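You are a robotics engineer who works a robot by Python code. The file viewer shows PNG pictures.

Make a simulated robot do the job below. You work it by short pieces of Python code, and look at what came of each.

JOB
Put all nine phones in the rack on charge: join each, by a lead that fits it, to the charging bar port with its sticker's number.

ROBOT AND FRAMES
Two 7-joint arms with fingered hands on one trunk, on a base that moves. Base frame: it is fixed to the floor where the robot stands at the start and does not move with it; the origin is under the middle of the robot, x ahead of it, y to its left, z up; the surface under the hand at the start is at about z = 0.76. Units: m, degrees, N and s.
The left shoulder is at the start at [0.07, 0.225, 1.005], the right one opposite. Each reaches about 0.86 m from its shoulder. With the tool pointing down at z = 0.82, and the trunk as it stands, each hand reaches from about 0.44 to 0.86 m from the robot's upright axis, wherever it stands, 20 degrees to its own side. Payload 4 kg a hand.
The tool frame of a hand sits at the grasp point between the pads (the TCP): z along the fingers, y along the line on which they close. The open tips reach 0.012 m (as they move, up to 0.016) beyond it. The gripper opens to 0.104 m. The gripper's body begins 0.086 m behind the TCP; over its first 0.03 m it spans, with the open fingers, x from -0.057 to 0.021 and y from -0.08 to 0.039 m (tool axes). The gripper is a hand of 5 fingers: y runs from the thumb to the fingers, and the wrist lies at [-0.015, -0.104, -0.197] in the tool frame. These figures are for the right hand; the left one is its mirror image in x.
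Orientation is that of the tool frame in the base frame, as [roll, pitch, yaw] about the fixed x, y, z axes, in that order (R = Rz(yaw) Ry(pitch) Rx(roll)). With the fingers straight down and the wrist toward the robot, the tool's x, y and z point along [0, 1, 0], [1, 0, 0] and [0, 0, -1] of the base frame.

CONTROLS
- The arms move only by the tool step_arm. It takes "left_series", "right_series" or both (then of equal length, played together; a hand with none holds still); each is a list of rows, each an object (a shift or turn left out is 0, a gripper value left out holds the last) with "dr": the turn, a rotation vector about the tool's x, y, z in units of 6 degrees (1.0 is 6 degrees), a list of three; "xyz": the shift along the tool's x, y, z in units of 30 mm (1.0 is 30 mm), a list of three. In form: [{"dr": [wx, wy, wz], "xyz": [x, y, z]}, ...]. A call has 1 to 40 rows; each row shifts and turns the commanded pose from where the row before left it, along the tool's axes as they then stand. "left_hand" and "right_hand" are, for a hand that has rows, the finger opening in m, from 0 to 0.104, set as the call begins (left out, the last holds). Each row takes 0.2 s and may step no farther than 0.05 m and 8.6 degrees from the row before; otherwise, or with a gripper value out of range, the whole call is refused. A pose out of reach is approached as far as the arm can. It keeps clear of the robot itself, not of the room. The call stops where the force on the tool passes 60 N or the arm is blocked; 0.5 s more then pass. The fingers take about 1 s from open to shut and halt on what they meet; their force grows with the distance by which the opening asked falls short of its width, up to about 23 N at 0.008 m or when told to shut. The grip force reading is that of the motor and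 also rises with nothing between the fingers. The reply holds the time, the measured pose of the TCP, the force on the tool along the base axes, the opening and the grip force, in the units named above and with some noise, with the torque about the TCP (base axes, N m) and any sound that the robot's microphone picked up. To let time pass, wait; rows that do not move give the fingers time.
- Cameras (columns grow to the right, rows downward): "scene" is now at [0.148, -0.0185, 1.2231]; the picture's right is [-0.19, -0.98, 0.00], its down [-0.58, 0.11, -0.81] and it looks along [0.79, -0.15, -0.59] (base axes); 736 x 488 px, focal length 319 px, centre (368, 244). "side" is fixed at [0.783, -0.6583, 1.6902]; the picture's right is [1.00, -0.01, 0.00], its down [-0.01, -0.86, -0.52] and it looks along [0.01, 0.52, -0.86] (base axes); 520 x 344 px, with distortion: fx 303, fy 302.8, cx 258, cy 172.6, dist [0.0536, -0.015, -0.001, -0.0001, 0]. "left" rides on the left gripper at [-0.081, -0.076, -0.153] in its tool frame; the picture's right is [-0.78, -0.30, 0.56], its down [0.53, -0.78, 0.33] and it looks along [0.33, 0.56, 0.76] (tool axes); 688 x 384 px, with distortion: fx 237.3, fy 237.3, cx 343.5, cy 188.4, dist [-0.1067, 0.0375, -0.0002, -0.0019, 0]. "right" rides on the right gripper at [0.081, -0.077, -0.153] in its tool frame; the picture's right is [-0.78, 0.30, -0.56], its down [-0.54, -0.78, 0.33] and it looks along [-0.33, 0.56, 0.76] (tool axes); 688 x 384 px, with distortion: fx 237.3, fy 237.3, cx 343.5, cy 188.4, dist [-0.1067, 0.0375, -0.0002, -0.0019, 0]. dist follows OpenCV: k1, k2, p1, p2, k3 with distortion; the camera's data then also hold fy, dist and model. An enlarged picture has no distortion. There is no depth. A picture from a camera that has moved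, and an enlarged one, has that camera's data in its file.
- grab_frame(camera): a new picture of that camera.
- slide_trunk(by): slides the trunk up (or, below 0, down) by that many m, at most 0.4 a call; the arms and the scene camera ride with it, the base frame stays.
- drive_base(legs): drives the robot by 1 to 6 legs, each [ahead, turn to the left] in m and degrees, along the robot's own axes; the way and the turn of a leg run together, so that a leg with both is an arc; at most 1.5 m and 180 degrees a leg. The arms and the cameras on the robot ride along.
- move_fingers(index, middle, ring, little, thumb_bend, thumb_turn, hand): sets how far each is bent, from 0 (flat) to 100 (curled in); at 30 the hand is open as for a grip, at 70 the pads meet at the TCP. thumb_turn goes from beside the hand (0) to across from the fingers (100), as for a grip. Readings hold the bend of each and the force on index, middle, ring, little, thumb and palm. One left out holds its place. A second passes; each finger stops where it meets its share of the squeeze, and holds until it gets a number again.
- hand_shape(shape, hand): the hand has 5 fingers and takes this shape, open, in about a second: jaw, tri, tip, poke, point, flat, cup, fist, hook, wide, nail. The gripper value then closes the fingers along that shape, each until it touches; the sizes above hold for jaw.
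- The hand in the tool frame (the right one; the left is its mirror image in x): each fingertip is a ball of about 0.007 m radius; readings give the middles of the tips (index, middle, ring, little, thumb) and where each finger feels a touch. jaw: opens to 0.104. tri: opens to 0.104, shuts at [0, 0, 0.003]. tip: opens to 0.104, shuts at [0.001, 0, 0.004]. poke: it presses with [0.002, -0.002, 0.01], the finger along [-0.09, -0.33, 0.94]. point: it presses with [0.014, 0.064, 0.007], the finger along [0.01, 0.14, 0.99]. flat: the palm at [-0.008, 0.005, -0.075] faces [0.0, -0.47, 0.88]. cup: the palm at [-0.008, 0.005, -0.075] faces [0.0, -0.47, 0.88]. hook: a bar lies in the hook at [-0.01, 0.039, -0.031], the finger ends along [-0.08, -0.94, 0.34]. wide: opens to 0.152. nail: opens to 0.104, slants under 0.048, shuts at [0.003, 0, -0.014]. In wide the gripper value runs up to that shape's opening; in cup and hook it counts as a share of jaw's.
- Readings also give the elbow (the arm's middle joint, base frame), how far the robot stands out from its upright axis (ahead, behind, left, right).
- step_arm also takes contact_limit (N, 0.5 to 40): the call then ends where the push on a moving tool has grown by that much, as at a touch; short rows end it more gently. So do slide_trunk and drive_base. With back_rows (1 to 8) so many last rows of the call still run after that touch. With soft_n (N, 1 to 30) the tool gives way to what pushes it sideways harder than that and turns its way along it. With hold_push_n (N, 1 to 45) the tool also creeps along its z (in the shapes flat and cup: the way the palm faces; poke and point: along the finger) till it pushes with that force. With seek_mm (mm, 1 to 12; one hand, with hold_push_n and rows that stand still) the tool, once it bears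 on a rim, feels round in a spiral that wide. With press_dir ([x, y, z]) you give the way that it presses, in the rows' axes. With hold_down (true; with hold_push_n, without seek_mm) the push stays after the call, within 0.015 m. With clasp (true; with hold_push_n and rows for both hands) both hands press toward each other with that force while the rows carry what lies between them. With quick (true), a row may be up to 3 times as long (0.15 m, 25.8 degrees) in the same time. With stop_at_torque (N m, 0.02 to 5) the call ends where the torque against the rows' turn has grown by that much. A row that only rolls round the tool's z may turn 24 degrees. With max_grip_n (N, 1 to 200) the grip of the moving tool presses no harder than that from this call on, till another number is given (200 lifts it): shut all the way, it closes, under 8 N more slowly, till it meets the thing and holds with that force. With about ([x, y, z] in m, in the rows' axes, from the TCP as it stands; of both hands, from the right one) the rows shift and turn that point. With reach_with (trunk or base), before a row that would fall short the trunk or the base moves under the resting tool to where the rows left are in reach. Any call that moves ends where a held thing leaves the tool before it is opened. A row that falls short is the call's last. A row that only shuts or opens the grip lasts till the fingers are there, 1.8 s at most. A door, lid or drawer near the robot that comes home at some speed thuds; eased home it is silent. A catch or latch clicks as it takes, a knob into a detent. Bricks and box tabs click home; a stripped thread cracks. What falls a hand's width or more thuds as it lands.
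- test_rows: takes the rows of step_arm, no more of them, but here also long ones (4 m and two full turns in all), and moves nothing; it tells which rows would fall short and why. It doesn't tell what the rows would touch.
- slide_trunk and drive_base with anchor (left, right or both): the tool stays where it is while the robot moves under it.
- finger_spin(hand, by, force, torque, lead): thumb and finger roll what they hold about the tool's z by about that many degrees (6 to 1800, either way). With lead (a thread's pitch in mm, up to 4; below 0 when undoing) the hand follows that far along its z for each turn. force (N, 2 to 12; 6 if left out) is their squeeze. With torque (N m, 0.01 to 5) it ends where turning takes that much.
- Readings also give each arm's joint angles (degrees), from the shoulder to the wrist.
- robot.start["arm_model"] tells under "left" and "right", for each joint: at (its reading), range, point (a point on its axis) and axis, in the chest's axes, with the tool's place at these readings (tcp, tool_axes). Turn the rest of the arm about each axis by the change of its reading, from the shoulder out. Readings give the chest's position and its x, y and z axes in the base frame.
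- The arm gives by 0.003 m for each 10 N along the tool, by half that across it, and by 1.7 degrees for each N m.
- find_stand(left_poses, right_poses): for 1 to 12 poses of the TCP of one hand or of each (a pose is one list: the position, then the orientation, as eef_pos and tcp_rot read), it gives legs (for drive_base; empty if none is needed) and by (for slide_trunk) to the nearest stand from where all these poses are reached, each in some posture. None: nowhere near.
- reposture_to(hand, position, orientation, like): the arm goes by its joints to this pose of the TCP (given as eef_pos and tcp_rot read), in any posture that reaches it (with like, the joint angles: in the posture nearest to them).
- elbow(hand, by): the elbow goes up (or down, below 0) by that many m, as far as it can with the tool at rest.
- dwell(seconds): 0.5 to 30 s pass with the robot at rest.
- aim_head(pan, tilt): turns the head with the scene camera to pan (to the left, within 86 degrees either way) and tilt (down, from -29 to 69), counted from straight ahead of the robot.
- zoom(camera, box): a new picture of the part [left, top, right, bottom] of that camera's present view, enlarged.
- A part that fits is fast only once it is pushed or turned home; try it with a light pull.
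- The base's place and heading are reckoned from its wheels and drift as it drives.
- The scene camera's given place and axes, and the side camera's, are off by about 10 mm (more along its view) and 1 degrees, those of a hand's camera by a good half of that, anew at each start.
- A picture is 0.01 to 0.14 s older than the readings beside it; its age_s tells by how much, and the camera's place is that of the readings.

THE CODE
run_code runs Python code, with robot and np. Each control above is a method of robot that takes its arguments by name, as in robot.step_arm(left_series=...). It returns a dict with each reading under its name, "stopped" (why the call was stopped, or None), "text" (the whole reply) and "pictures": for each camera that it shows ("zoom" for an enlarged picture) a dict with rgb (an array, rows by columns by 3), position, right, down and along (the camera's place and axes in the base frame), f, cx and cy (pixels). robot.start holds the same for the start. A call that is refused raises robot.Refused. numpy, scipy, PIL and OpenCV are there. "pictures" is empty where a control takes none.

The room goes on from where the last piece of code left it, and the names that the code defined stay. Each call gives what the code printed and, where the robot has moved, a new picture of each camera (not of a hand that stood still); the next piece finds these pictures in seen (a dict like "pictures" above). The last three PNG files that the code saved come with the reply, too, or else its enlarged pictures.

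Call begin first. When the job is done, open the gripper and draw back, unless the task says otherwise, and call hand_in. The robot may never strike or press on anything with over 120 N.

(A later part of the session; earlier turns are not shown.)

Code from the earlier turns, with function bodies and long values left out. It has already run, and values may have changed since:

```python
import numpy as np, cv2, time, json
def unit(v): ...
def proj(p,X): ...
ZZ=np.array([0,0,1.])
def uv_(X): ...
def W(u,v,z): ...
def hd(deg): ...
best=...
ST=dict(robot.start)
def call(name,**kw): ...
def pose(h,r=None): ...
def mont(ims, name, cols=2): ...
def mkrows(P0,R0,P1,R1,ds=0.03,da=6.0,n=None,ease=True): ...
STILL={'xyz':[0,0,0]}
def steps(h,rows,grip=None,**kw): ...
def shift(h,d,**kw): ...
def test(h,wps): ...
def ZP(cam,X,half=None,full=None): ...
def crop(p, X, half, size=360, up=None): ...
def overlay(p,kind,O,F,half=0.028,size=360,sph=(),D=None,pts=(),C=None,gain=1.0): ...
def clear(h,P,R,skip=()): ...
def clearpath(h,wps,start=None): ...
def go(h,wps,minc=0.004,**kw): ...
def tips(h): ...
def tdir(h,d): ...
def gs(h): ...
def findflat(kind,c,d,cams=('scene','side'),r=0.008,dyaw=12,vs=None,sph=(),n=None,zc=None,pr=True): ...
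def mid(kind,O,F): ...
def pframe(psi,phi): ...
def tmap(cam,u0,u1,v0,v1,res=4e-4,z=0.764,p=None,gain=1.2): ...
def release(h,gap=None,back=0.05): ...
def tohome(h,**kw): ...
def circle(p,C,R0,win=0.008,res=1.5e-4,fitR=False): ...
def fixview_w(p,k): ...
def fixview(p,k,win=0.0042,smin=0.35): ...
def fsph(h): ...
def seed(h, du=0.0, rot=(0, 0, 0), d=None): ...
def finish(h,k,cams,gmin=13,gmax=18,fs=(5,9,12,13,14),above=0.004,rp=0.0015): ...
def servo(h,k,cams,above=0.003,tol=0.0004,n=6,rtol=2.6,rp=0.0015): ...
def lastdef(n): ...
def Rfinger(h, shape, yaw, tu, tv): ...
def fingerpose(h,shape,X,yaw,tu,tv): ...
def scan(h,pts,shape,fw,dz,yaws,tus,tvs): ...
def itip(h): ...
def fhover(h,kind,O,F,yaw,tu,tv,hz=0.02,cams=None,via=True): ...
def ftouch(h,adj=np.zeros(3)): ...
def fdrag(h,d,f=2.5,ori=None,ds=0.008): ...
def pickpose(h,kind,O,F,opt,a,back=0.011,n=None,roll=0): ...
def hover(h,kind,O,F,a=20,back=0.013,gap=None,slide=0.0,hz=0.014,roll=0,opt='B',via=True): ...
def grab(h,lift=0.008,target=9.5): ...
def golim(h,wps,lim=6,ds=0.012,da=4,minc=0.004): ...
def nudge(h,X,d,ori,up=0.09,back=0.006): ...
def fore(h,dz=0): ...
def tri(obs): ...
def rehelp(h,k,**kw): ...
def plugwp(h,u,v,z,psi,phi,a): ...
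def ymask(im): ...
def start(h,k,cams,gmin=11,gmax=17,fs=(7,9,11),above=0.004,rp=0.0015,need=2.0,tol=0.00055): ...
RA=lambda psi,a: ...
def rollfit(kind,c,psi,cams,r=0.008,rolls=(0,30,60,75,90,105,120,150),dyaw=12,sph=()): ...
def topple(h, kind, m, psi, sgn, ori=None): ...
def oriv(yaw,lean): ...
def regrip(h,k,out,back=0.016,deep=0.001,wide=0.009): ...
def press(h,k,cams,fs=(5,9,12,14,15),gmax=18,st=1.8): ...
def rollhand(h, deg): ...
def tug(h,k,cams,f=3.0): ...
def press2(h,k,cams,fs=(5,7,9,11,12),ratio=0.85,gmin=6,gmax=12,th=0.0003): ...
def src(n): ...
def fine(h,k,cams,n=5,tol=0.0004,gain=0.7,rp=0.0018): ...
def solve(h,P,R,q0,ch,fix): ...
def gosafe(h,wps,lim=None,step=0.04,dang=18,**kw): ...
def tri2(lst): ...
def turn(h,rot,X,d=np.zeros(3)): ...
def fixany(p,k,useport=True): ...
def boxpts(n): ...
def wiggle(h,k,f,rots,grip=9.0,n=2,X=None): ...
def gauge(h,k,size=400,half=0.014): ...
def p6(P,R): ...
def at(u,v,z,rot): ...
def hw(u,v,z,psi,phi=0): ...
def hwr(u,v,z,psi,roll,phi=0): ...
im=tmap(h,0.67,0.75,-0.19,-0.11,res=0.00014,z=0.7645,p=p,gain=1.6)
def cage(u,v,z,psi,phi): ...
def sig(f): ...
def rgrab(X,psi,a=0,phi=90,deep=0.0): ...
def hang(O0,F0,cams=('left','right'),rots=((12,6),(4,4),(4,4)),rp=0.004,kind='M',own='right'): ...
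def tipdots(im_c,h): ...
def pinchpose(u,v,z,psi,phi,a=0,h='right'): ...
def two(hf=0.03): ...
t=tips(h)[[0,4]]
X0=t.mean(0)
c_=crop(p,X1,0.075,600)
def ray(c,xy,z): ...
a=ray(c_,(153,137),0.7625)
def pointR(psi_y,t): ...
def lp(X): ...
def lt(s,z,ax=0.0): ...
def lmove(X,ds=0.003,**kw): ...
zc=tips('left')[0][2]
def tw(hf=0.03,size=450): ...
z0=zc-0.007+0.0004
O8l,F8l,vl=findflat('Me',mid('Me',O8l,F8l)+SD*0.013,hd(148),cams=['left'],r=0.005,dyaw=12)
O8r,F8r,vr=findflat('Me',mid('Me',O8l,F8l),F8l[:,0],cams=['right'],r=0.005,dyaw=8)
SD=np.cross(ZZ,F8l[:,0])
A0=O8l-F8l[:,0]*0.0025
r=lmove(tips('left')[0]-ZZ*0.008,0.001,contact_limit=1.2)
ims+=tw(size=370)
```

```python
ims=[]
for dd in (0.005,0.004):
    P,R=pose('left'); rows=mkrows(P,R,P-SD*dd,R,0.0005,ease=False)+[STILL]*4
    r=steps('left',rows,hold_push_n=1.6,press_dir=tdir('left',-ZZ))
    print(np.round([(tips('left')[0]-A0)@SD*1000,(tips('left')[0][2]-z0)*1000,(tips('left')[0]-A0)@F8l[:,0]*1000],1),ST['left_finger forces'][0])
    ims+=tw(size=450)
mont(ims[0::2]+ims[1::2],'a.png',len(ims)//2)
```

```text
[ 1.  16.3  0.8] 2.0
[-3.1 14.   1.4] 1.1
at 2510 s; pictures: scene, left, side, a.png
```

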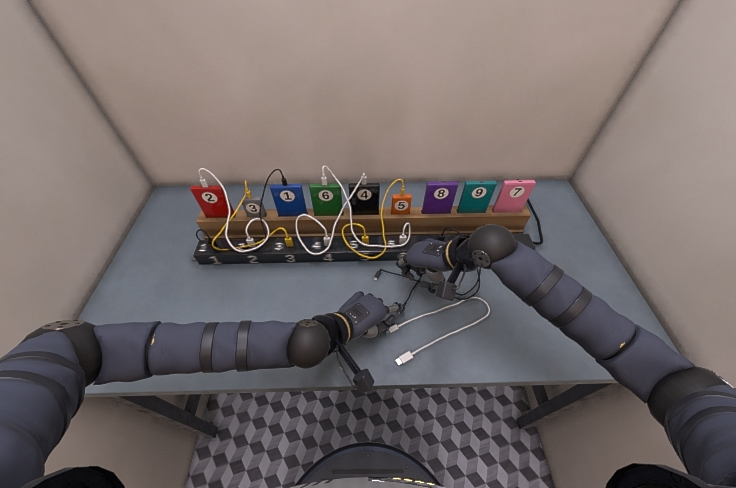

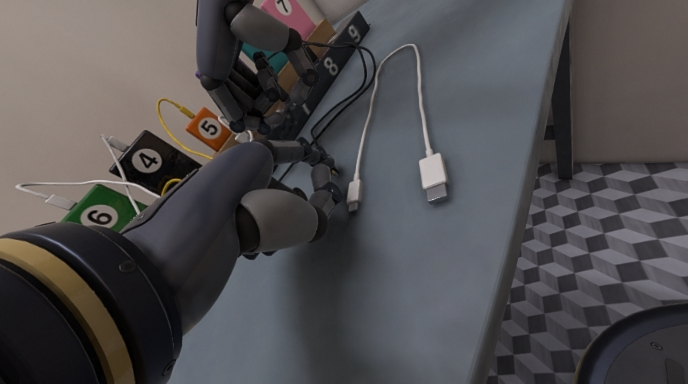

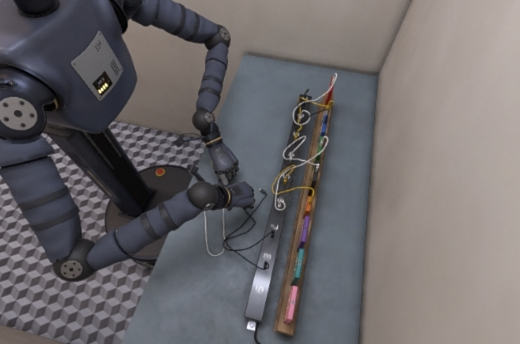

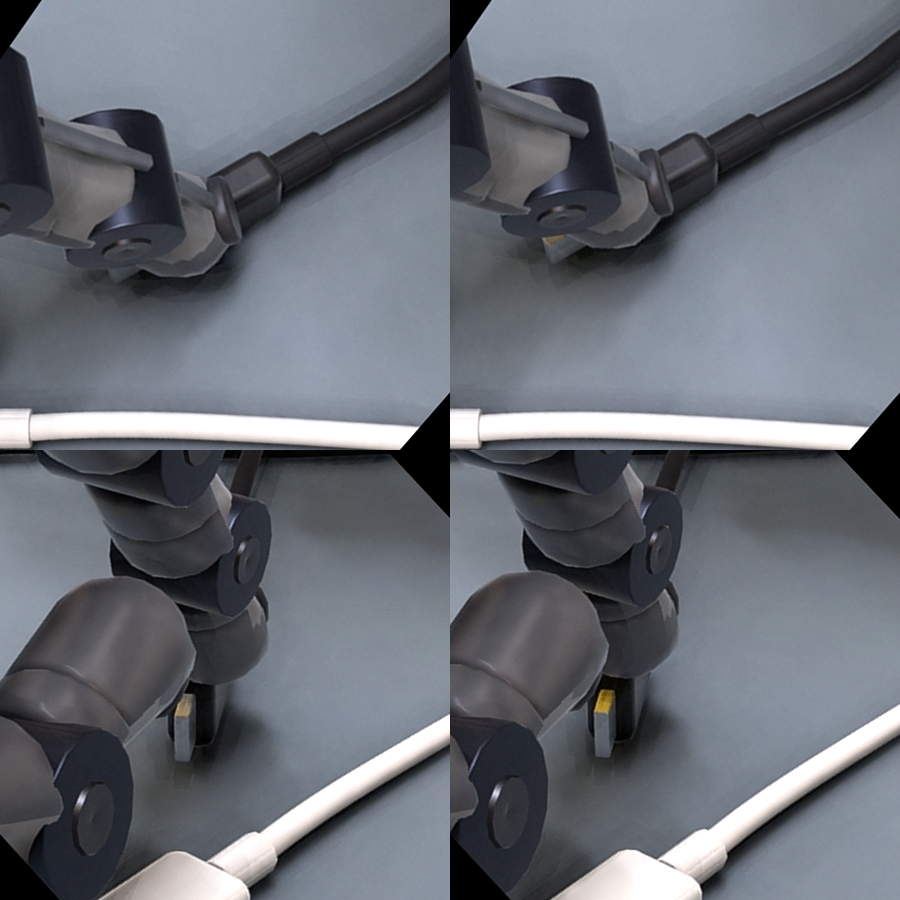

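```python
shift('left',ZZ*0.03,ds=0.006)
go('left',[lp(W(0.735,0.08,0.88))],ds=0.015)
call('hand_shape',shape='nail',hand='left')
go('right',[pinchpose(0.74,-0.14,0.88,130,0),pinchpose(0.71,-0.29,0.95,105,0)],ds=0.02)
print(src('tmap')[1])
ims=[tmap(c_,0.66,0.92,-0.30,0.08,res=0.0005) for c_ in ('side','right')]
mont(ims,'a.png',1)
```

```text
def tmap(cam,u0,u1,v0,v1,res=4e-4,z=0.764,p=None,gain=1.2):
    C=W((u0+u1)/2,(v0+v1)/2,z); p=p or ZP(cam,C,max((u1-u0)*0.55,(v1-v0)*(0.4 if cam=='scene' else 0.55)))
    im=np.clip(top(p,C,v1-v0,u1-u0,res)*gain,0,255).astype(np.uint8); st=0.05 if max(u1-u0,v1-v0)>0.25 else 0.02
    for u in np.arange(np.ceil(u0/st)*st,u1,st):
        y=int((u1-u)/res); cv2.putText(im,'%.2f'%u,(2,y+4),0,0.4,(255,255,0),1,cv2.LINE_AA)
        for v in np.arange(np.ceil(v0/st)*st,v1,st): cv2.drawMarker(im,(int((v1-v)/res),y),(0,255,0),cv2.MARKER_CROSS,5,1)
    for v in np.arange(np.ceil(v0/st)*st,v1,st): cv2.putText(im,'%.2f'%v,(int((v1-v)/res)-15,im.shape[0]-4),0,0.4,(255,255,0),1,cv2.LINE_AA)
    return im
at 2520 s; pictures: scene, right, left, side, a.png
```

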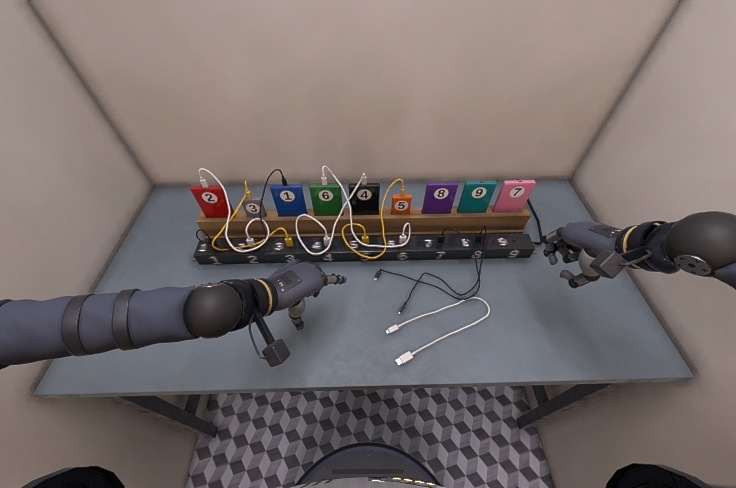

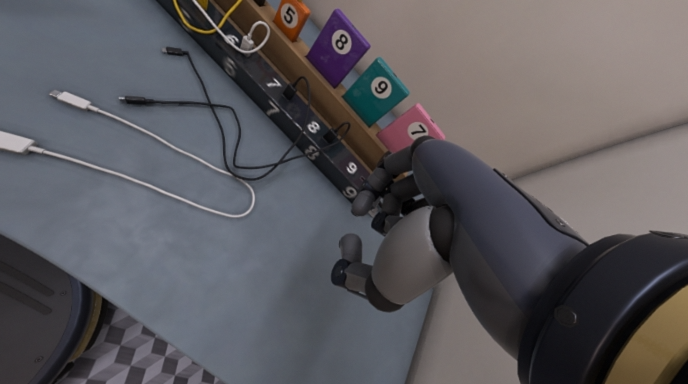

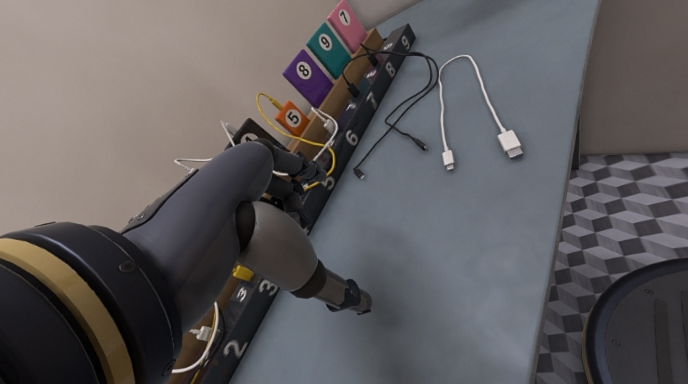

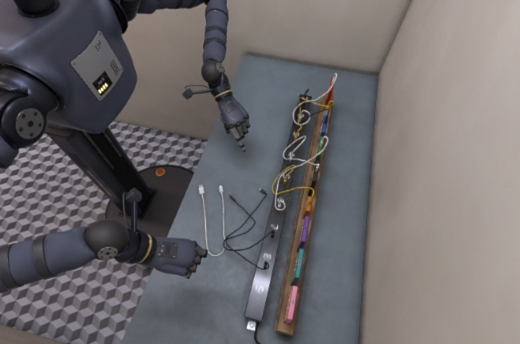

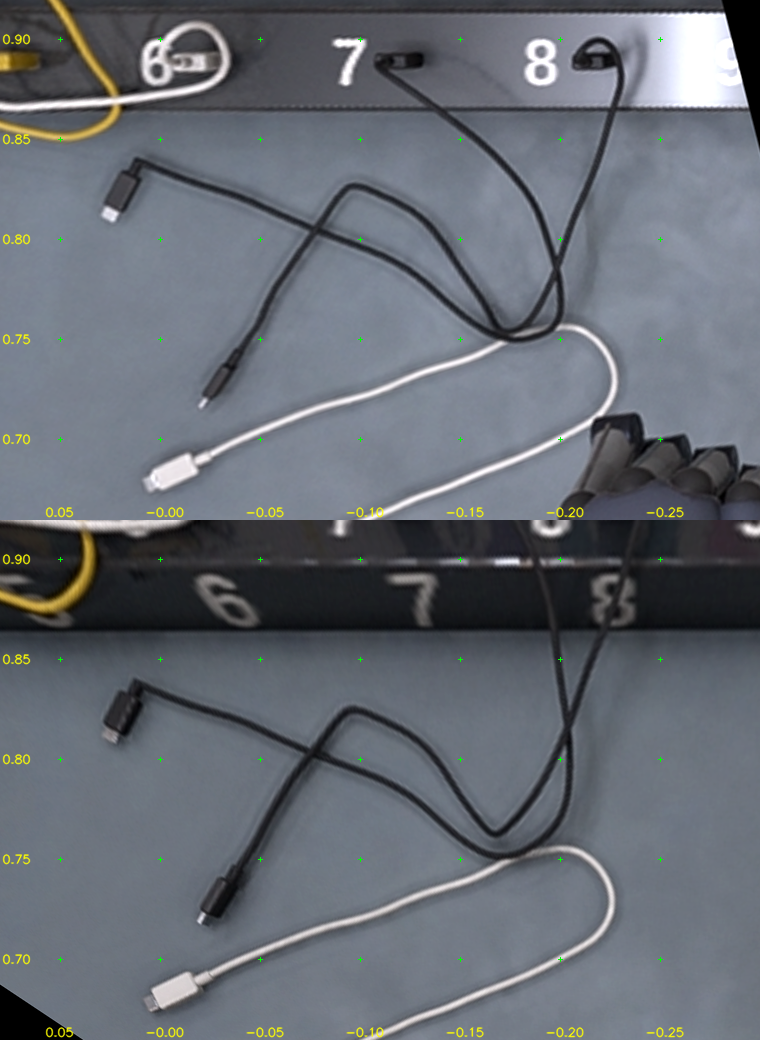

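```python
steps('left',[STILL]*5,grip=0.016)
wps=[cage(0.78,-0.02,0.88,-130,0),cage(0.808,-0.128,0.83,-130,0),cage(0.811,-0.128,0.785,-130,0)]
print(test('left',wps)[:200],clearpath('left',wps),clear('left',*cage(0.811,-0.128,0.7665,-130,0)))
gosafe('left',wps)
t=tips('left')[[0,4]]; X0=t.mean(0); X0[2]=0.761
c_=crop(ZP('left',X0,0.05),X0,0.04,500); im=np.clip(c_['rgb']*1.6,0,255).astype(np.uint8)
for X in (X0,np.r_[t[0,:2],0.761],np.r_[t[1,:2],0.761]): cv2.circle(im,tuple(int(x) for x in proj(c_,X)),3,(0,255,0),-1)
mont([im],'a.png',1)
```

```text
every row is in reach
left fingertips at the last pose, as now bent (base frame): [[0.764, -0.335, 0.786], [0.765, -0.311, 0.818], [0.777, -0.299, 0.825], [0.786, -0.291, 0.83], [0.747, -0.309, 0.787] (0.0035, 'pip_r', 'bar') (-0.001, 'pip_l', 'bar')
NOT MOVED (0.0035, 'pip_r', 'bar') every row is in reach
left fingertips at the last pose, as now bent (base frame): [[0.764, -0.335, 0.786], [0.765, -0.311, 0.818], [0.777, -0.299, 0.825], [0.786, -0.291, 0.83], [0.747, -0.309, 0.787]]
Traceback (most recent call last):
  File "code350", line 4, in <module>
    gosafe('left',wps)
    ~~~~~~^^^^^^^^^^^^
RuntimeError: path
at 2525 s; pictures: scene, left, side
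```

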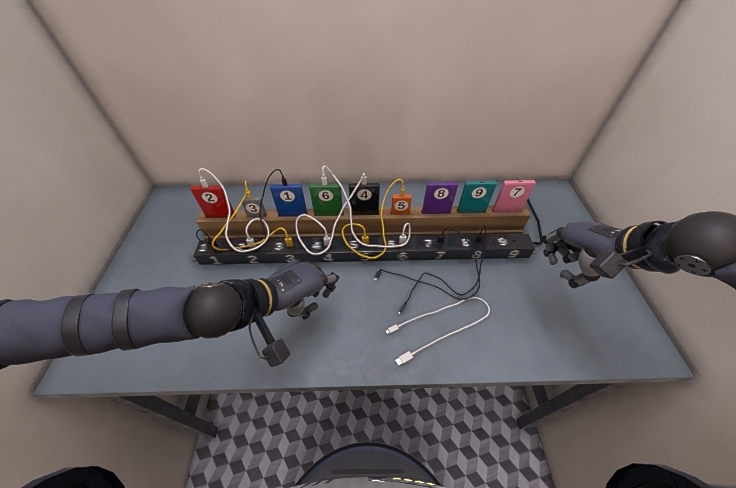

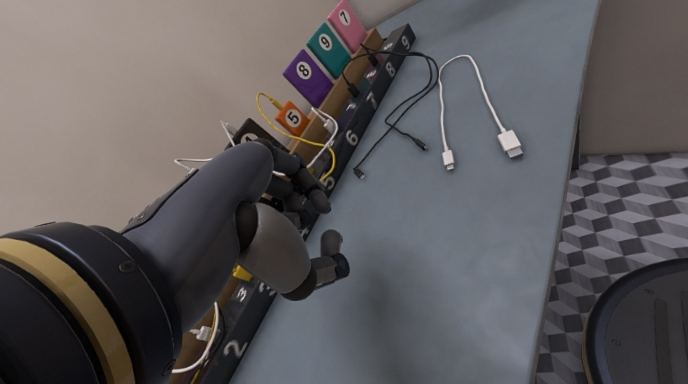

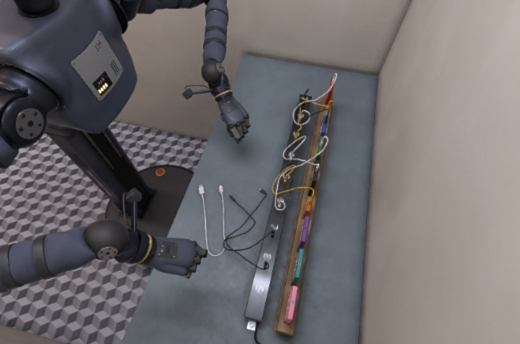

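```python
cu,cv_,cp=0.794,-0.144,-143
wps=[cage(0.76,-0.02,0.88,-135,0),cage(cu-0.015,cv_+0.01,0.83,cp,0),cage(cu,cv_,0.785,cp,0)]
print(test('left',wps)[:60],clearpath('left',wps),clear('left',*cage(cu,cv_,0.7665,cp,0)))
gosafe('left',wps)
def cagelook():
    t=tips('left')[[0,4]]; X0=t.mean(0); X0[2]=0.761
    c_=crop(ZP('left',X0,0.05),X0,0.04,500); im=np.clip(c_['rgb']*1.6,0,255).astype(np.uint8)
    for X in (X0,np.r_[t[0,:2],0.761],np.r_[t[1,:2],0.761]): cv2.circle(im,tuple(int(x) for x in proj(c_,X)),3,(0,255,0),-1)
    return im,c_
im,cL=cagelook()
mont([im,np.clip(crop(ZP('right',W(cu,cv_,0.78),0.1),W(cu,cv_,0.78),0.08,500)['rgb']*1.6,0,255).astype(np.uint8)],'a.png',2)
```

```text
every row is in reach
left fingertips at the last pose, as n (0.0188, 'pip_r', 'bar') (0.0103, 'pip_l', 'bar')
wp [ 0.7604 -0.0213  0.8643] elbow [0.6513 0.3778 1.1083] [ 72.  22. -95. 101.  48. -52.  49.] (0.1093, 'pip_r', 'bar')
wp [ 0.7808 -0.134   0.8152] elbow [0.6609 0.2549 1.0833] [ 69.   1. -97.  74.  55. -43.  34.] (0.0574, 'pip_r', 'bar')
wp [ 0.7945 -0.1429  0.7701] elbow [0.6459 0.2331 1.054 ] [ 64.  -3. -96.  62.  58. -38.  26.] (0.0187, 'pip_l', 'bar')
at 2534 s; pictures: scene, left, side, a.png
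```

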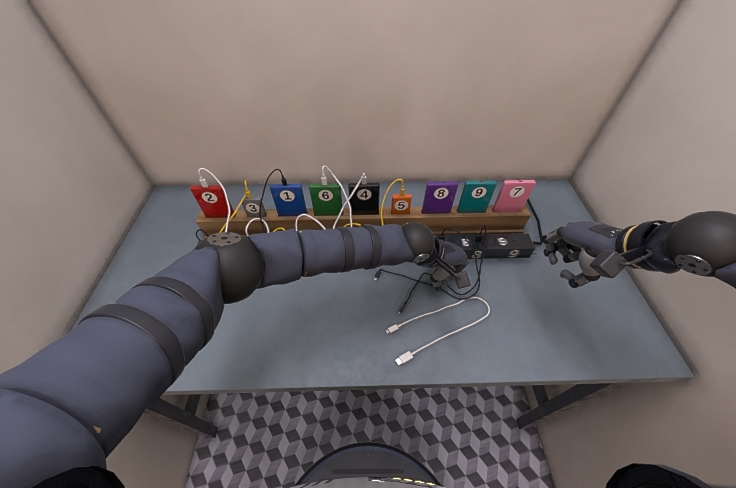

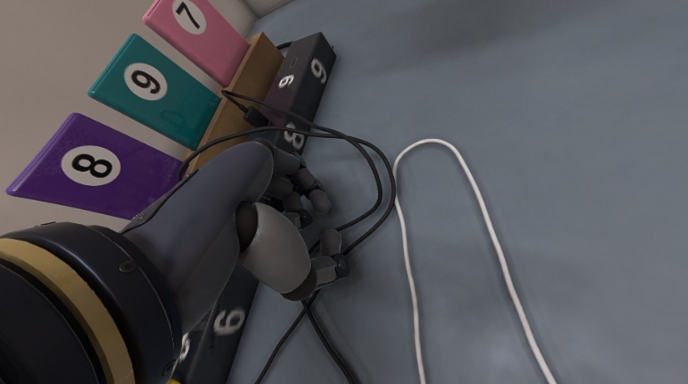

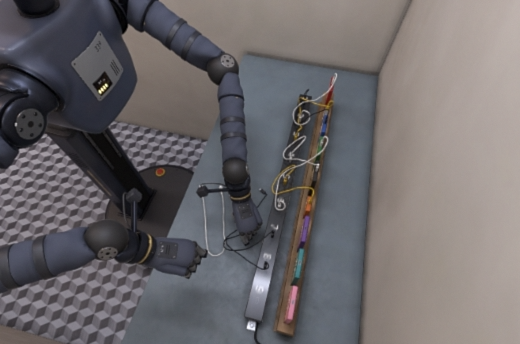

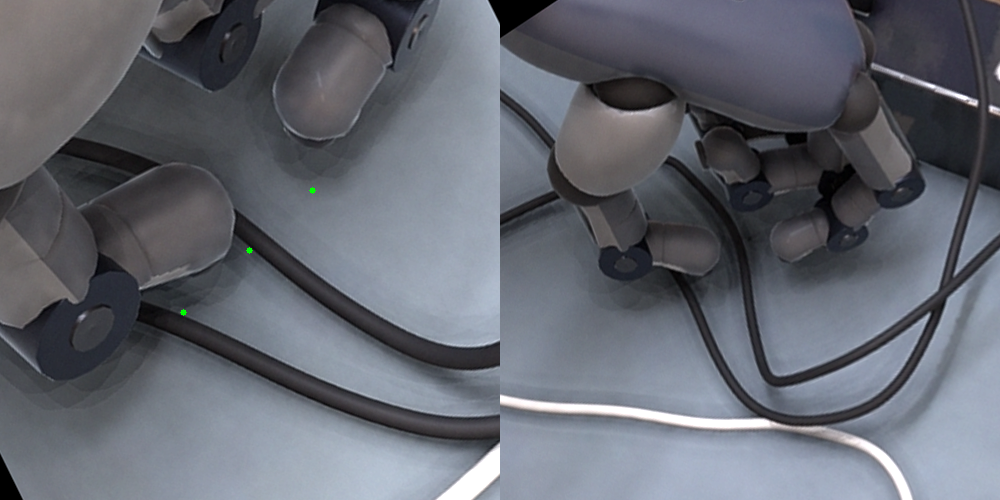

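```python
P,R=pose('left'); y=unit(R[:,1]*np.array([1,1,0]))
shift('left',y*0.0045-ZZ*0.008,ds=0.004); steps('left',[STILL]*3,grip=0.011)
P,R=pose('left'); r=call('step_arm',contact_limit=2.5,left_series=mkrows(P,R,P-ZZ*0.016,R,0.002,ease=False)); print(bool(r['stopped']),tips('left')[[0,4],2],r['left_finger forces'])
ims=[cagelook()[0]]
steps('left',[STILL]*7,grip=0.0,max_grip_n=6,hold_push_n=3,press_dir=tdir('left',-ZZ)); gs('left')
shift('left',ZZ*0.02,ds=0.005); steps('left',[STILL]*2,grip=0.0,max_grip_n=8); gs('left')
ims+=[cagelook()[0],np.clip(crop(ZP('right',W(cu,cv_,0.78),0.1),W(cu,cv_,0.78),0.08,500)['rgb']*1.6,0,255).astype(np.uint8)]
mont(ims,'a.png',3)
```

```text
True [0.7664 0.7675] [0.8, 0.0, 0.0, 0.1, 0.5, 0.0]
gap 0.0001 motor 6.3 ff [0.2, 0.0, 0.0, 0.0, 3.0] tips [-0.0052, 0.0032, -0.0145] [-0.004, -0.0086, -0.0155] touch (None, [0.0008, -0.0037, -0.0079]) F [-0.7, 1.2, 3.2] z 0.7521
gap 0.0001 motor 8.2 ff [0.1, 0.0, 0.1, 0.0, 0.1] tips [-0.0045, 0.0044, -0.013] [-0.0016, -0.0095, -0.0144] touch None F [-0.3, 0.4, 0.0] z 0.7703
at 2543 s; pictures: scene, left, side, a.png
```

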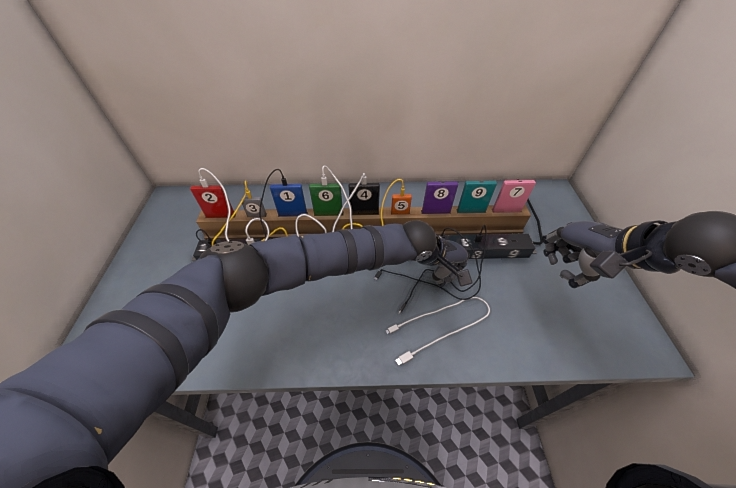

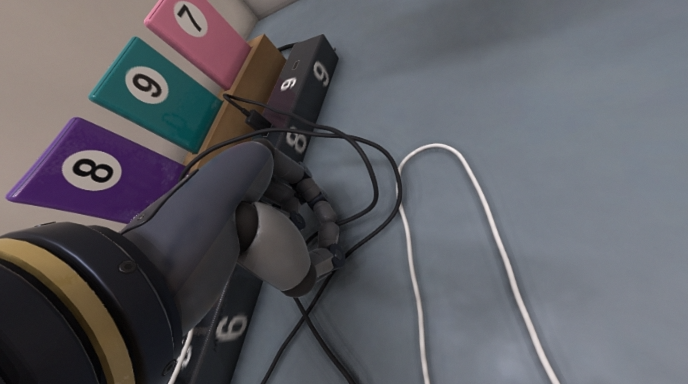

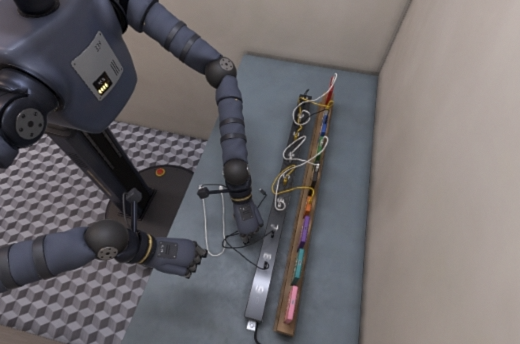

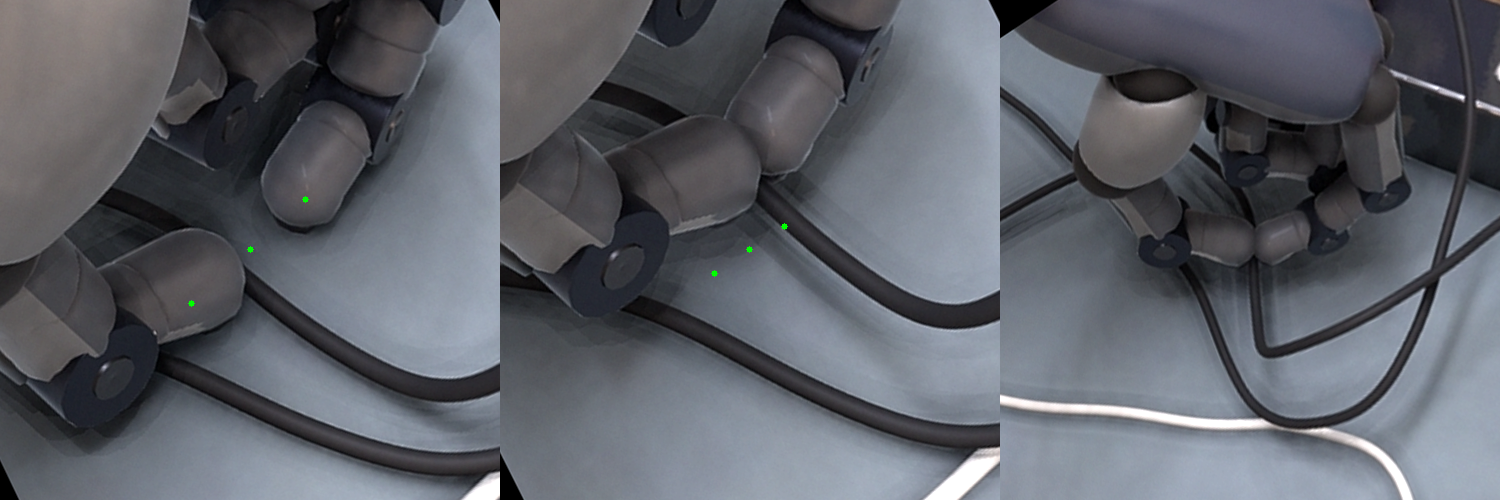

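```python
golim('left',[cage(0.785,-0.14,0.86,-150,10),cage(0.775,-0.14,0.93,-165,30)],lim=4,ds=0.008)
def wide(X,hf=0.16,cams=('right','left','side'),size=500): return [np.clip(crop(ZP(c_,X,hf*1.15),X,hf,size)['rgb']*1.5,0,255).astype(np.uint8) for c_ in cams]
mont(wide(W(0.79,-0.12,0.83),0.14),'a.png',3)
```

```text
armclear ((0.1612, 'pip_m', 'bar'), array([ 0.7835, -0.1377,  0.9203])) elbow [0.6746 0.2546 1.1432]
at 2551 s; pictures: scene, left, side, a.png
```

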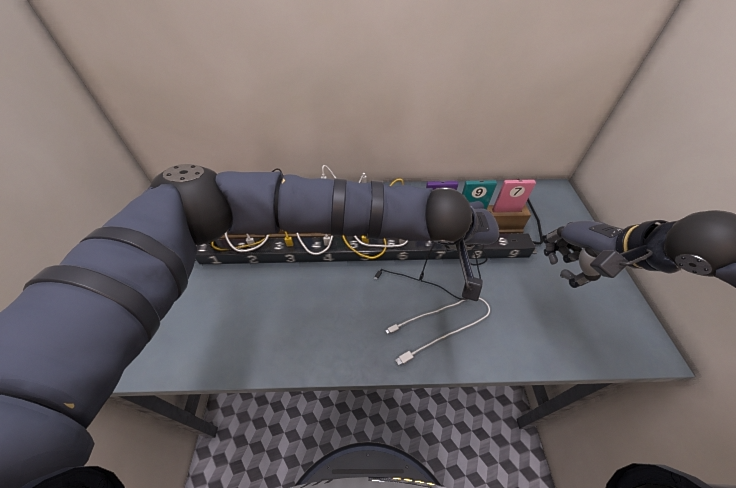

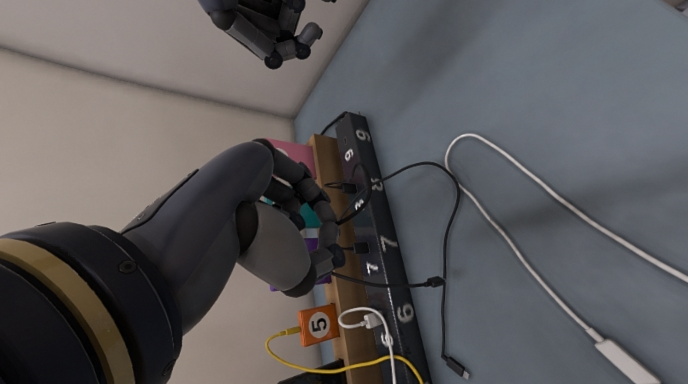

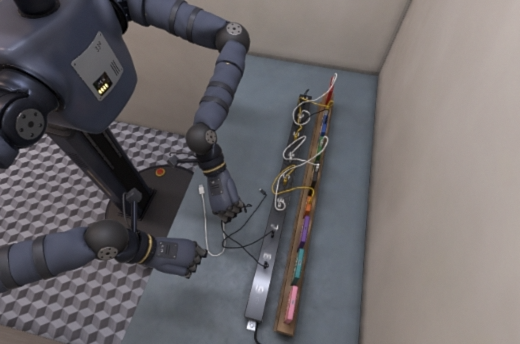

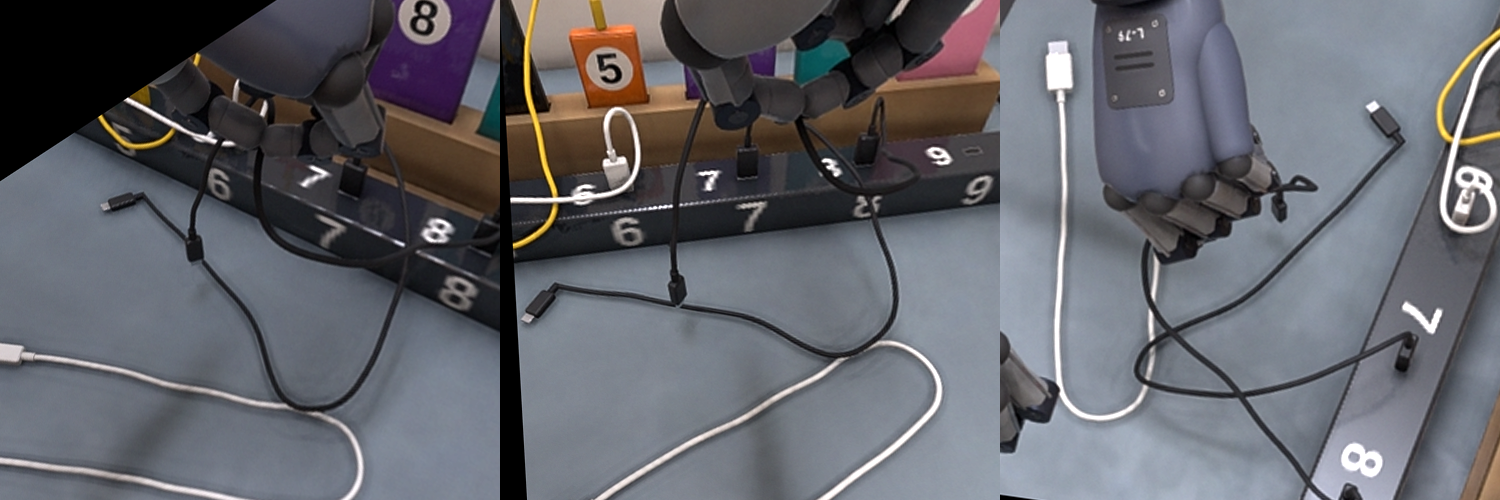

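```python
golim('left',[cage(0.765,-0.17,1.03,-168,30)],lim=4,ds=0.008); call('dwell',seconds=1.5)
X0=W(0.775,-0.13,0.92)
QS=[crop(ZP(c_,X0,0.12),X0,0.10,500) for c_ in ('left','right','side')]
mont([np.clip(q['rgb']*1.6,0,255).astype(np.uint8) for q in QS],'a.png',3)
```

```text
armclear ((0.2225, 'pip_r', 'ph9'), array([ 0.7741, -0.1698,  1.0158])) elbow [0.6782 0.2277 1.1956]
at 2557 s; pictures: scene, left, side, a.png
```

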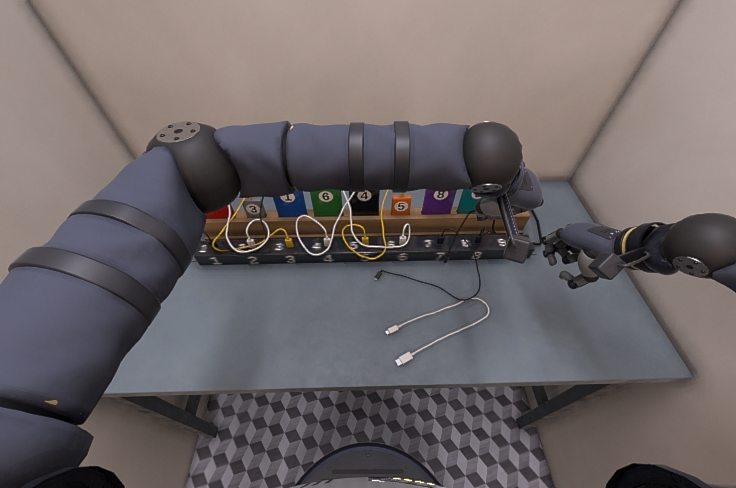

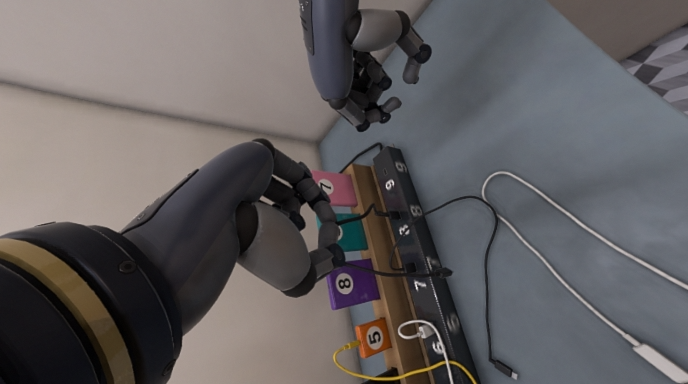

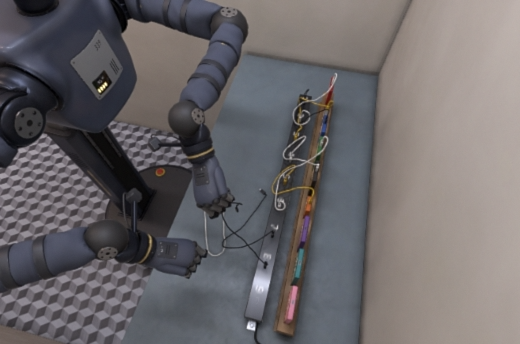

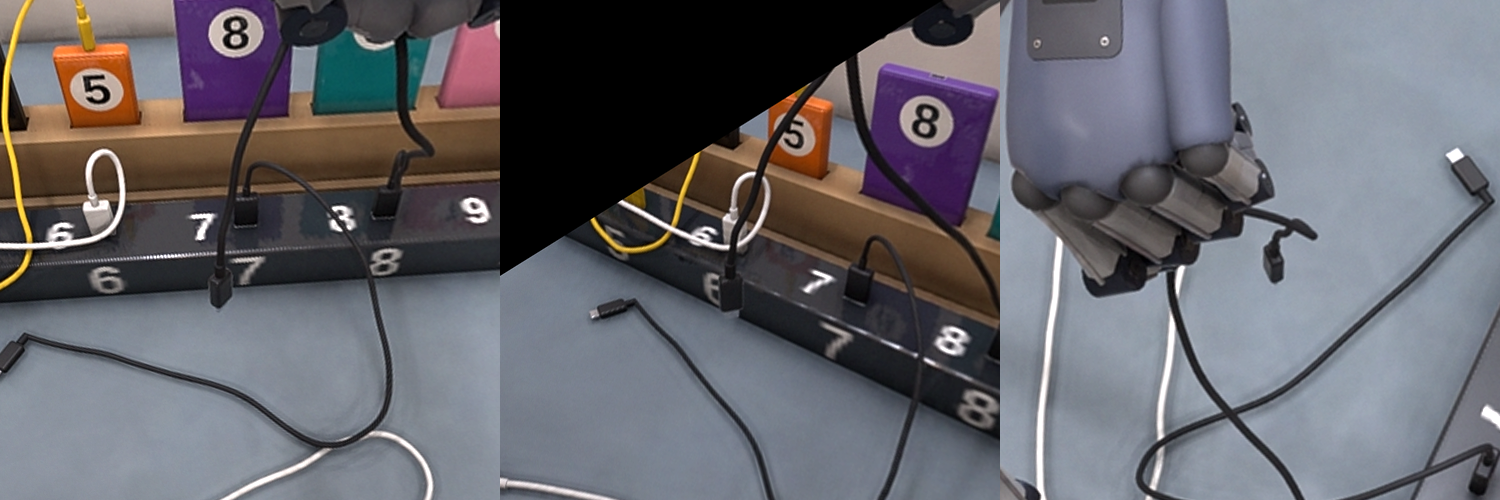

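```python
a=np.array(tri2([(QS[0],(219,301)),(QS[1],(231,307))])); print(uv_(a))
best=[]
for ps in (180,200,220,240,260):
    O_,F_,vv=hang(a,pframe(ps,90),rots=((8,8),(8,4),(8,4)),rp=0.004); best.append((O_,F_,vv))
mont([overlay(b[2][i],'M',b[0],b[1],0.022,300,gain=1.8) for i in (0,1) for b in best],'a.png',5)
```

```text
Traceback (most recent call last):
  File "code355", line 1, in <module>
    a=np.array(tri2([(QS[0],(219,301)),(QS[1],(231,307))])); print(uv_(a))
               ~~~~^^^^^^^^^^^^^^^^^^^^^^^^^^^^^^^^^^^^^^^
  File "code263", line 8, in tri2
    o,d=ray(p,uv); M=np.eye(3)-np.outer(d,d); A+=M; b+=M@o
        ~~~^^^^^^
TypeError: ray() missing 1 required positional argument: 'z'
at 2557 s; pictures: none, as the robot has not moved
```

```python
import glob,re
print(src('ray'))
names=set()
for f in glob.glob('lib*.py'):
    names|=set(re.findall(r'^def (\w+)',open(f).read(),re.M))
for n in ['hang','rgrab','tipdots','pinchpose','two','ray','pointR','lp','lt','lmove','tw','cagelook','wide','sig','a','b','d','y','t','p','r','c_','s','z','q','S','F','O','best','im','vv','vs','vl','vr','zc','z0','SD','A0','TL','RL','cu','cp','w1','w2','w3','wd','n_','X0','X1','Xp','Xc','XG','Q','Q2','Pn','Rn','Ph','Rh','tl','dd','ps','psi','rows','wps','wp','ims','pp','hh','names','f','n','cL']:
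    if n in names: print('shadowed',n)
```

```text
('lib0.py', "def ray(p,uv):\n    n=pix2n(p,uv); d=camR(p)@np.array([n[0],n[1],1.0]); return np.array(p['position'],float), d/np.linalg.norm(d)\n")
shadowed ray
at 2557 s; pictures: none, as the robot has not moved
```

```python
rayz=ray
exec(src('ray')[1])
a=np.array(tri2([(QS[0],(219,301)),(QS[1],(231,307))])); print(uv_(a))
best=[]
for ps in (180,200,220,240,260):
    O_,F_,vv=hang(a,pframe(ps,90),rots=((8,8),(8,4),(8,4)),rp=0.004); best.append((O_,F_,vv))
mont([overlay(b[2][i],'M',b[0],b[1],0.022,300,gain=1.8) for i in (0,1) for b in best],'a.png',5)
```

```text
[ 0.7808 -0.1161  0.8755]
hang [(126, 0.63), (135, 0.66)] [[0.8, 1.4], [0.0, 0.0]] O [ 0.7812 -0.116   0.8759] d [ 0.05  0.02 -1.  ] psi n 172.9 tips in plug frame [[-80.2, 173.7, 32.4], [-82.1, 185.9, 61.2]]
hang [(128, 0.73), (133, 0.84)] [[1.5, -0.4], [0.0, -0.0]] O [ 0.7799 -0.1168  0.8761] d [ 0.06  0.05 -1.  ] psi n 212.6 tips in plug frame [[-85.2, 111.8, 132.1], [-87.8, 102.8, 161.9]]
hang [(127, 0.92), (134, 0.95)] [[1.5, -0.6], [0.0, -0.0]] O [ 0.7783 -0.1175  0.8777] d [ 0.03  0.03 -1.  ] psi n 229.6 tips in plug frame [[-78.7, 68.6, 160.2], [-80.3, 51.2, 186.2]]
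hang [(127, 0.91), (134, 0.96)] [[1.5, -0.8], [0.0, -0.0]] O [ 0.778  -0.1177  0.878 ] d [ 0.03  0.03 -1.  ] psi n 230.0 tips in plug frame [[-78.3, 67.6, 160.4], [-79.9, 50.1, 186.3]]
hang [(120, 0.49), (138, 0.66)] [[1.1, 0.3], [0.0, -0.0]] O [ 0.7815 -0.1159  0.8741] d [-0.03 -0.02 -1.  ] psi n 257.2 tips in plug frame [[-70.7, -19.4, 180.6], [-70.1, -46.8, 195.7]]
at 2557 s; pictures: a.png
```

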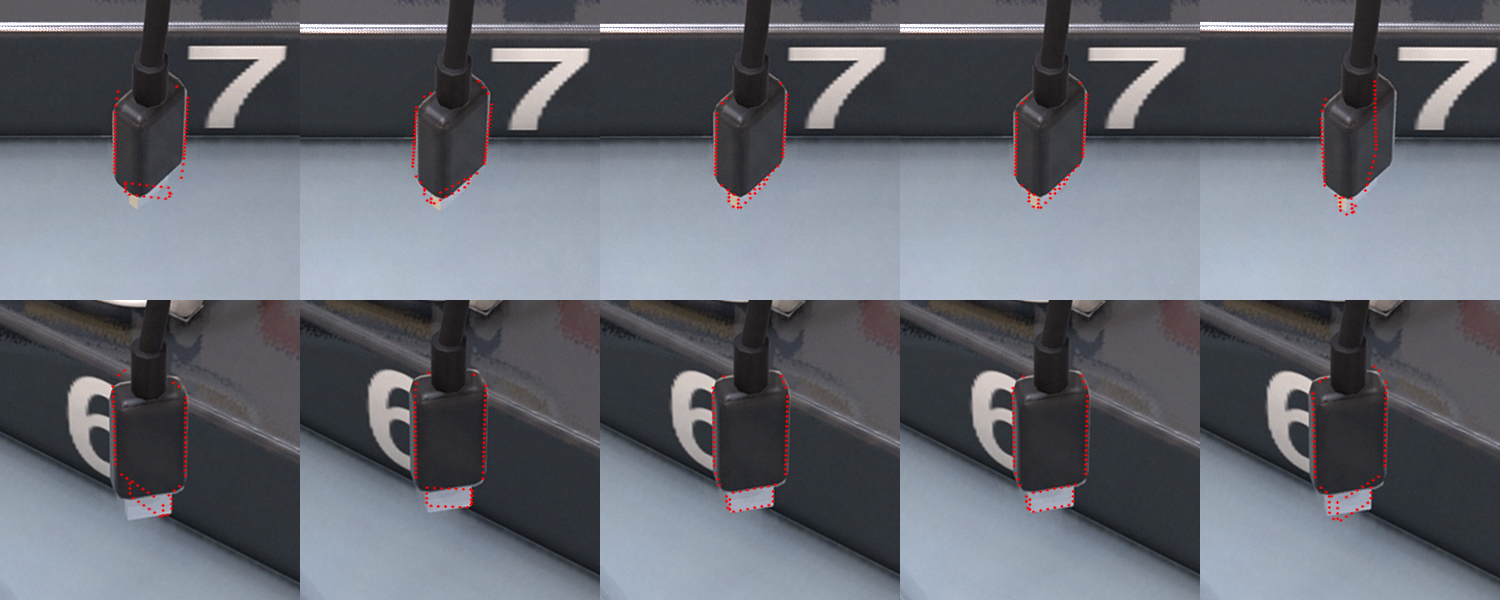

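```python
OH,FH=best[3][:2]
golim('left',[cage(0.745,-0.15,1.04,-195,30)],lim=4,ds=0.008,da=2); call('dwell',seconds=2)
X0=W(0.775,-0.12,0.90)
QS=[crop(ZP(c_,X0,0.07),X0,0.06,500) for c_ in ('left','right','side')]
mont([np.clip(q['rgb']*1.6,0,255).astype(np.uint8) for q in QS],'a.png',3)
```

```text
armclear ((0.2539, 'dip_r', 'ph8'), array([ 0.752 , -0.1525,  1.0259])) elbow [0.6809 0.2724 1.1944]
at 2563 s; pictures: scene, left, side, a.png
```

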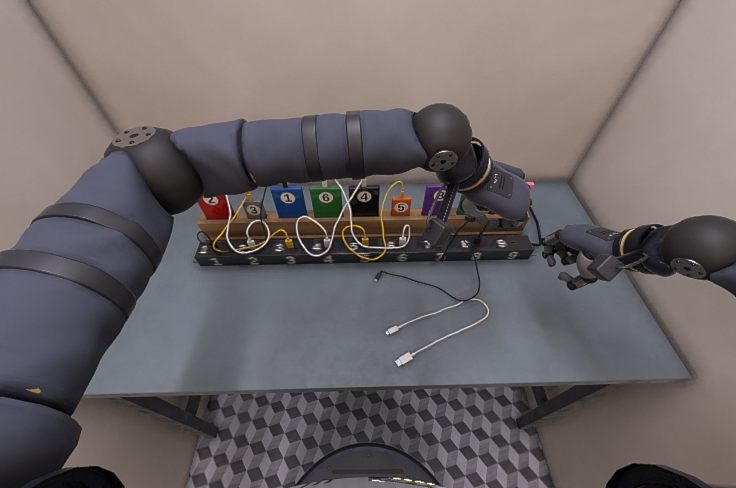

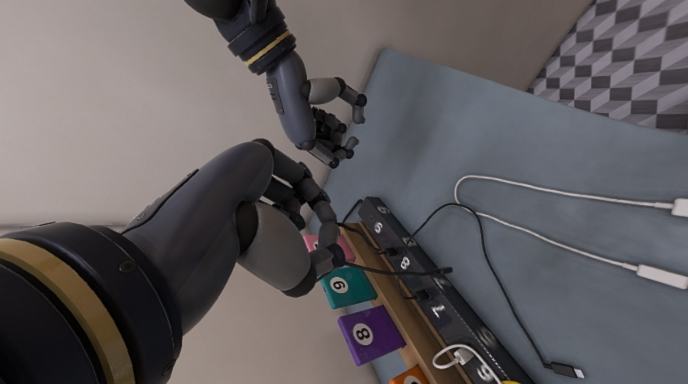

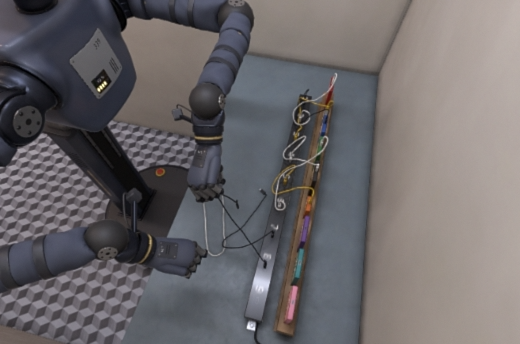

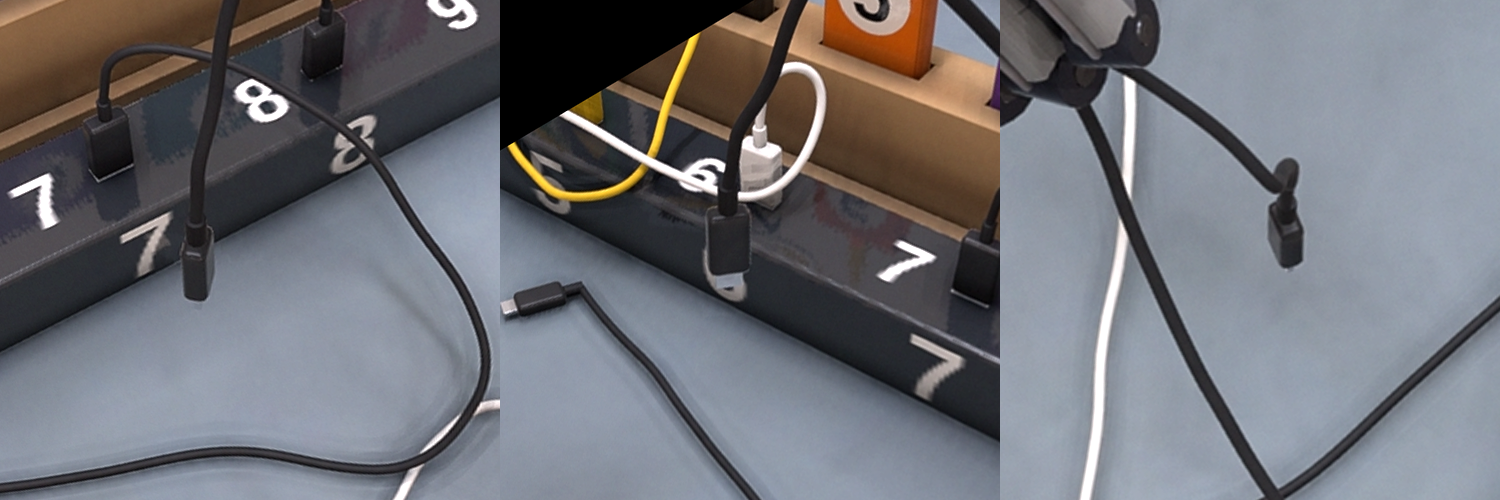

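```python
a=np.array(tri2([(QS[0],(197,293)),(QS[1],(228,272))])); print(uv_(a))
OH,FH,vv=hang(a,pframe(230,90),rots=((16,8),(8,4),(8,4)),rp=0.004)
PS=np.degrees(np.arctan2(*uv_(FH[:,2])[[1,0]]))%360
XG=OH+ZZ*0.013
w1=rgrab(W(0.70,-0.28,0.93),150,phi=45); w2=rgrab(W(0.705,-0.23,0.91),195); w3=rgrab(XG+hd(PS)*0.06,PS)
wps=[w1,w2,w3]
print(PS,test('right',wps+[rgrab(XG,PS)])[:300],clearpath('right',wps+[rgrab(XG,PS)]))
steps('right',[STILL]*3,grip=0.022)
gosafe('right',wps)
OH,FH,vv=hang(OH,FH,rots=((12,6),(4,4),(4,4)),rp=0.004)
mont([overlay(p,'M',OH,FH,0.035,500,gain=1.8,sph=fsph('right')) for p in vv],'a.png',2)
```

```text
[ 0.7817 -0.1085  0.8813]
hang [(119, 0.8), (136, 0.88)] [[0.8, -0.6], [0.0, -0.0]] O [ 0.7809 -0.1094  0.8836] d [ 0.01  0.01 -1.  ] psi n 226.0 tips in plug frame [[-68.7, 81.7, 165.6], [-69.5, 66.0, 192.7]]
226.0345511399428 every row is in reach
right fingertips at the last pose, as now bent (base frame): [[0.723, -0.284, 0.897], [0.704, -0.318, 0.909], [0.699, -0.325, 0.925], [0.694, -0.329, 0.936], [0.739, -0.311, 0.898]] (0.0306, 'cam', 'table')
  elbow [ 0.357  -0.5051  1.201 ] -> [ 0.3437 -0.4959  1.1625]
  elbow [ 0.3317 -0.496   1.1537] -> [ 0.3207 -0.4841  1.11  ]
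wp [ 0.7106 -0.2837  0.9231] elbow [ 0.2918 -0.4868  1.1206] [-37.  72.  12. 135.  28. -34. -19.] (0.031, 'forearm0.0', 'wallR')
wp [ 0.7186 -0.2254  0.9135] elbow [ 0.2925 -0.4654  1.069 ] [-26.  64. -11. 108.  -1.  38. -44.] (0.0446, 'cam', 'table')
wp [ 0.7499 -0.1438  0.9005] elbow [ 0.4068 -0.4381  1.0276] [ 16.  56. -40.  88. -25.  65. -21.] (0.0338, 'cam', 'table')
hang [(119, 0.82), (150, 0.88)] [[-0.5, -0.9], [-0.0, -0.0]] O [ 0.7813 -0.1117  0.8844] d [-0.    0.01 -1.  ] psi n 225.2 tips in plug frame [[-13.4, -17.7, 58.2], [-14.6, 18.9, 59.2]]
at 2579 s; pictures: scene, right, side, a.png
```

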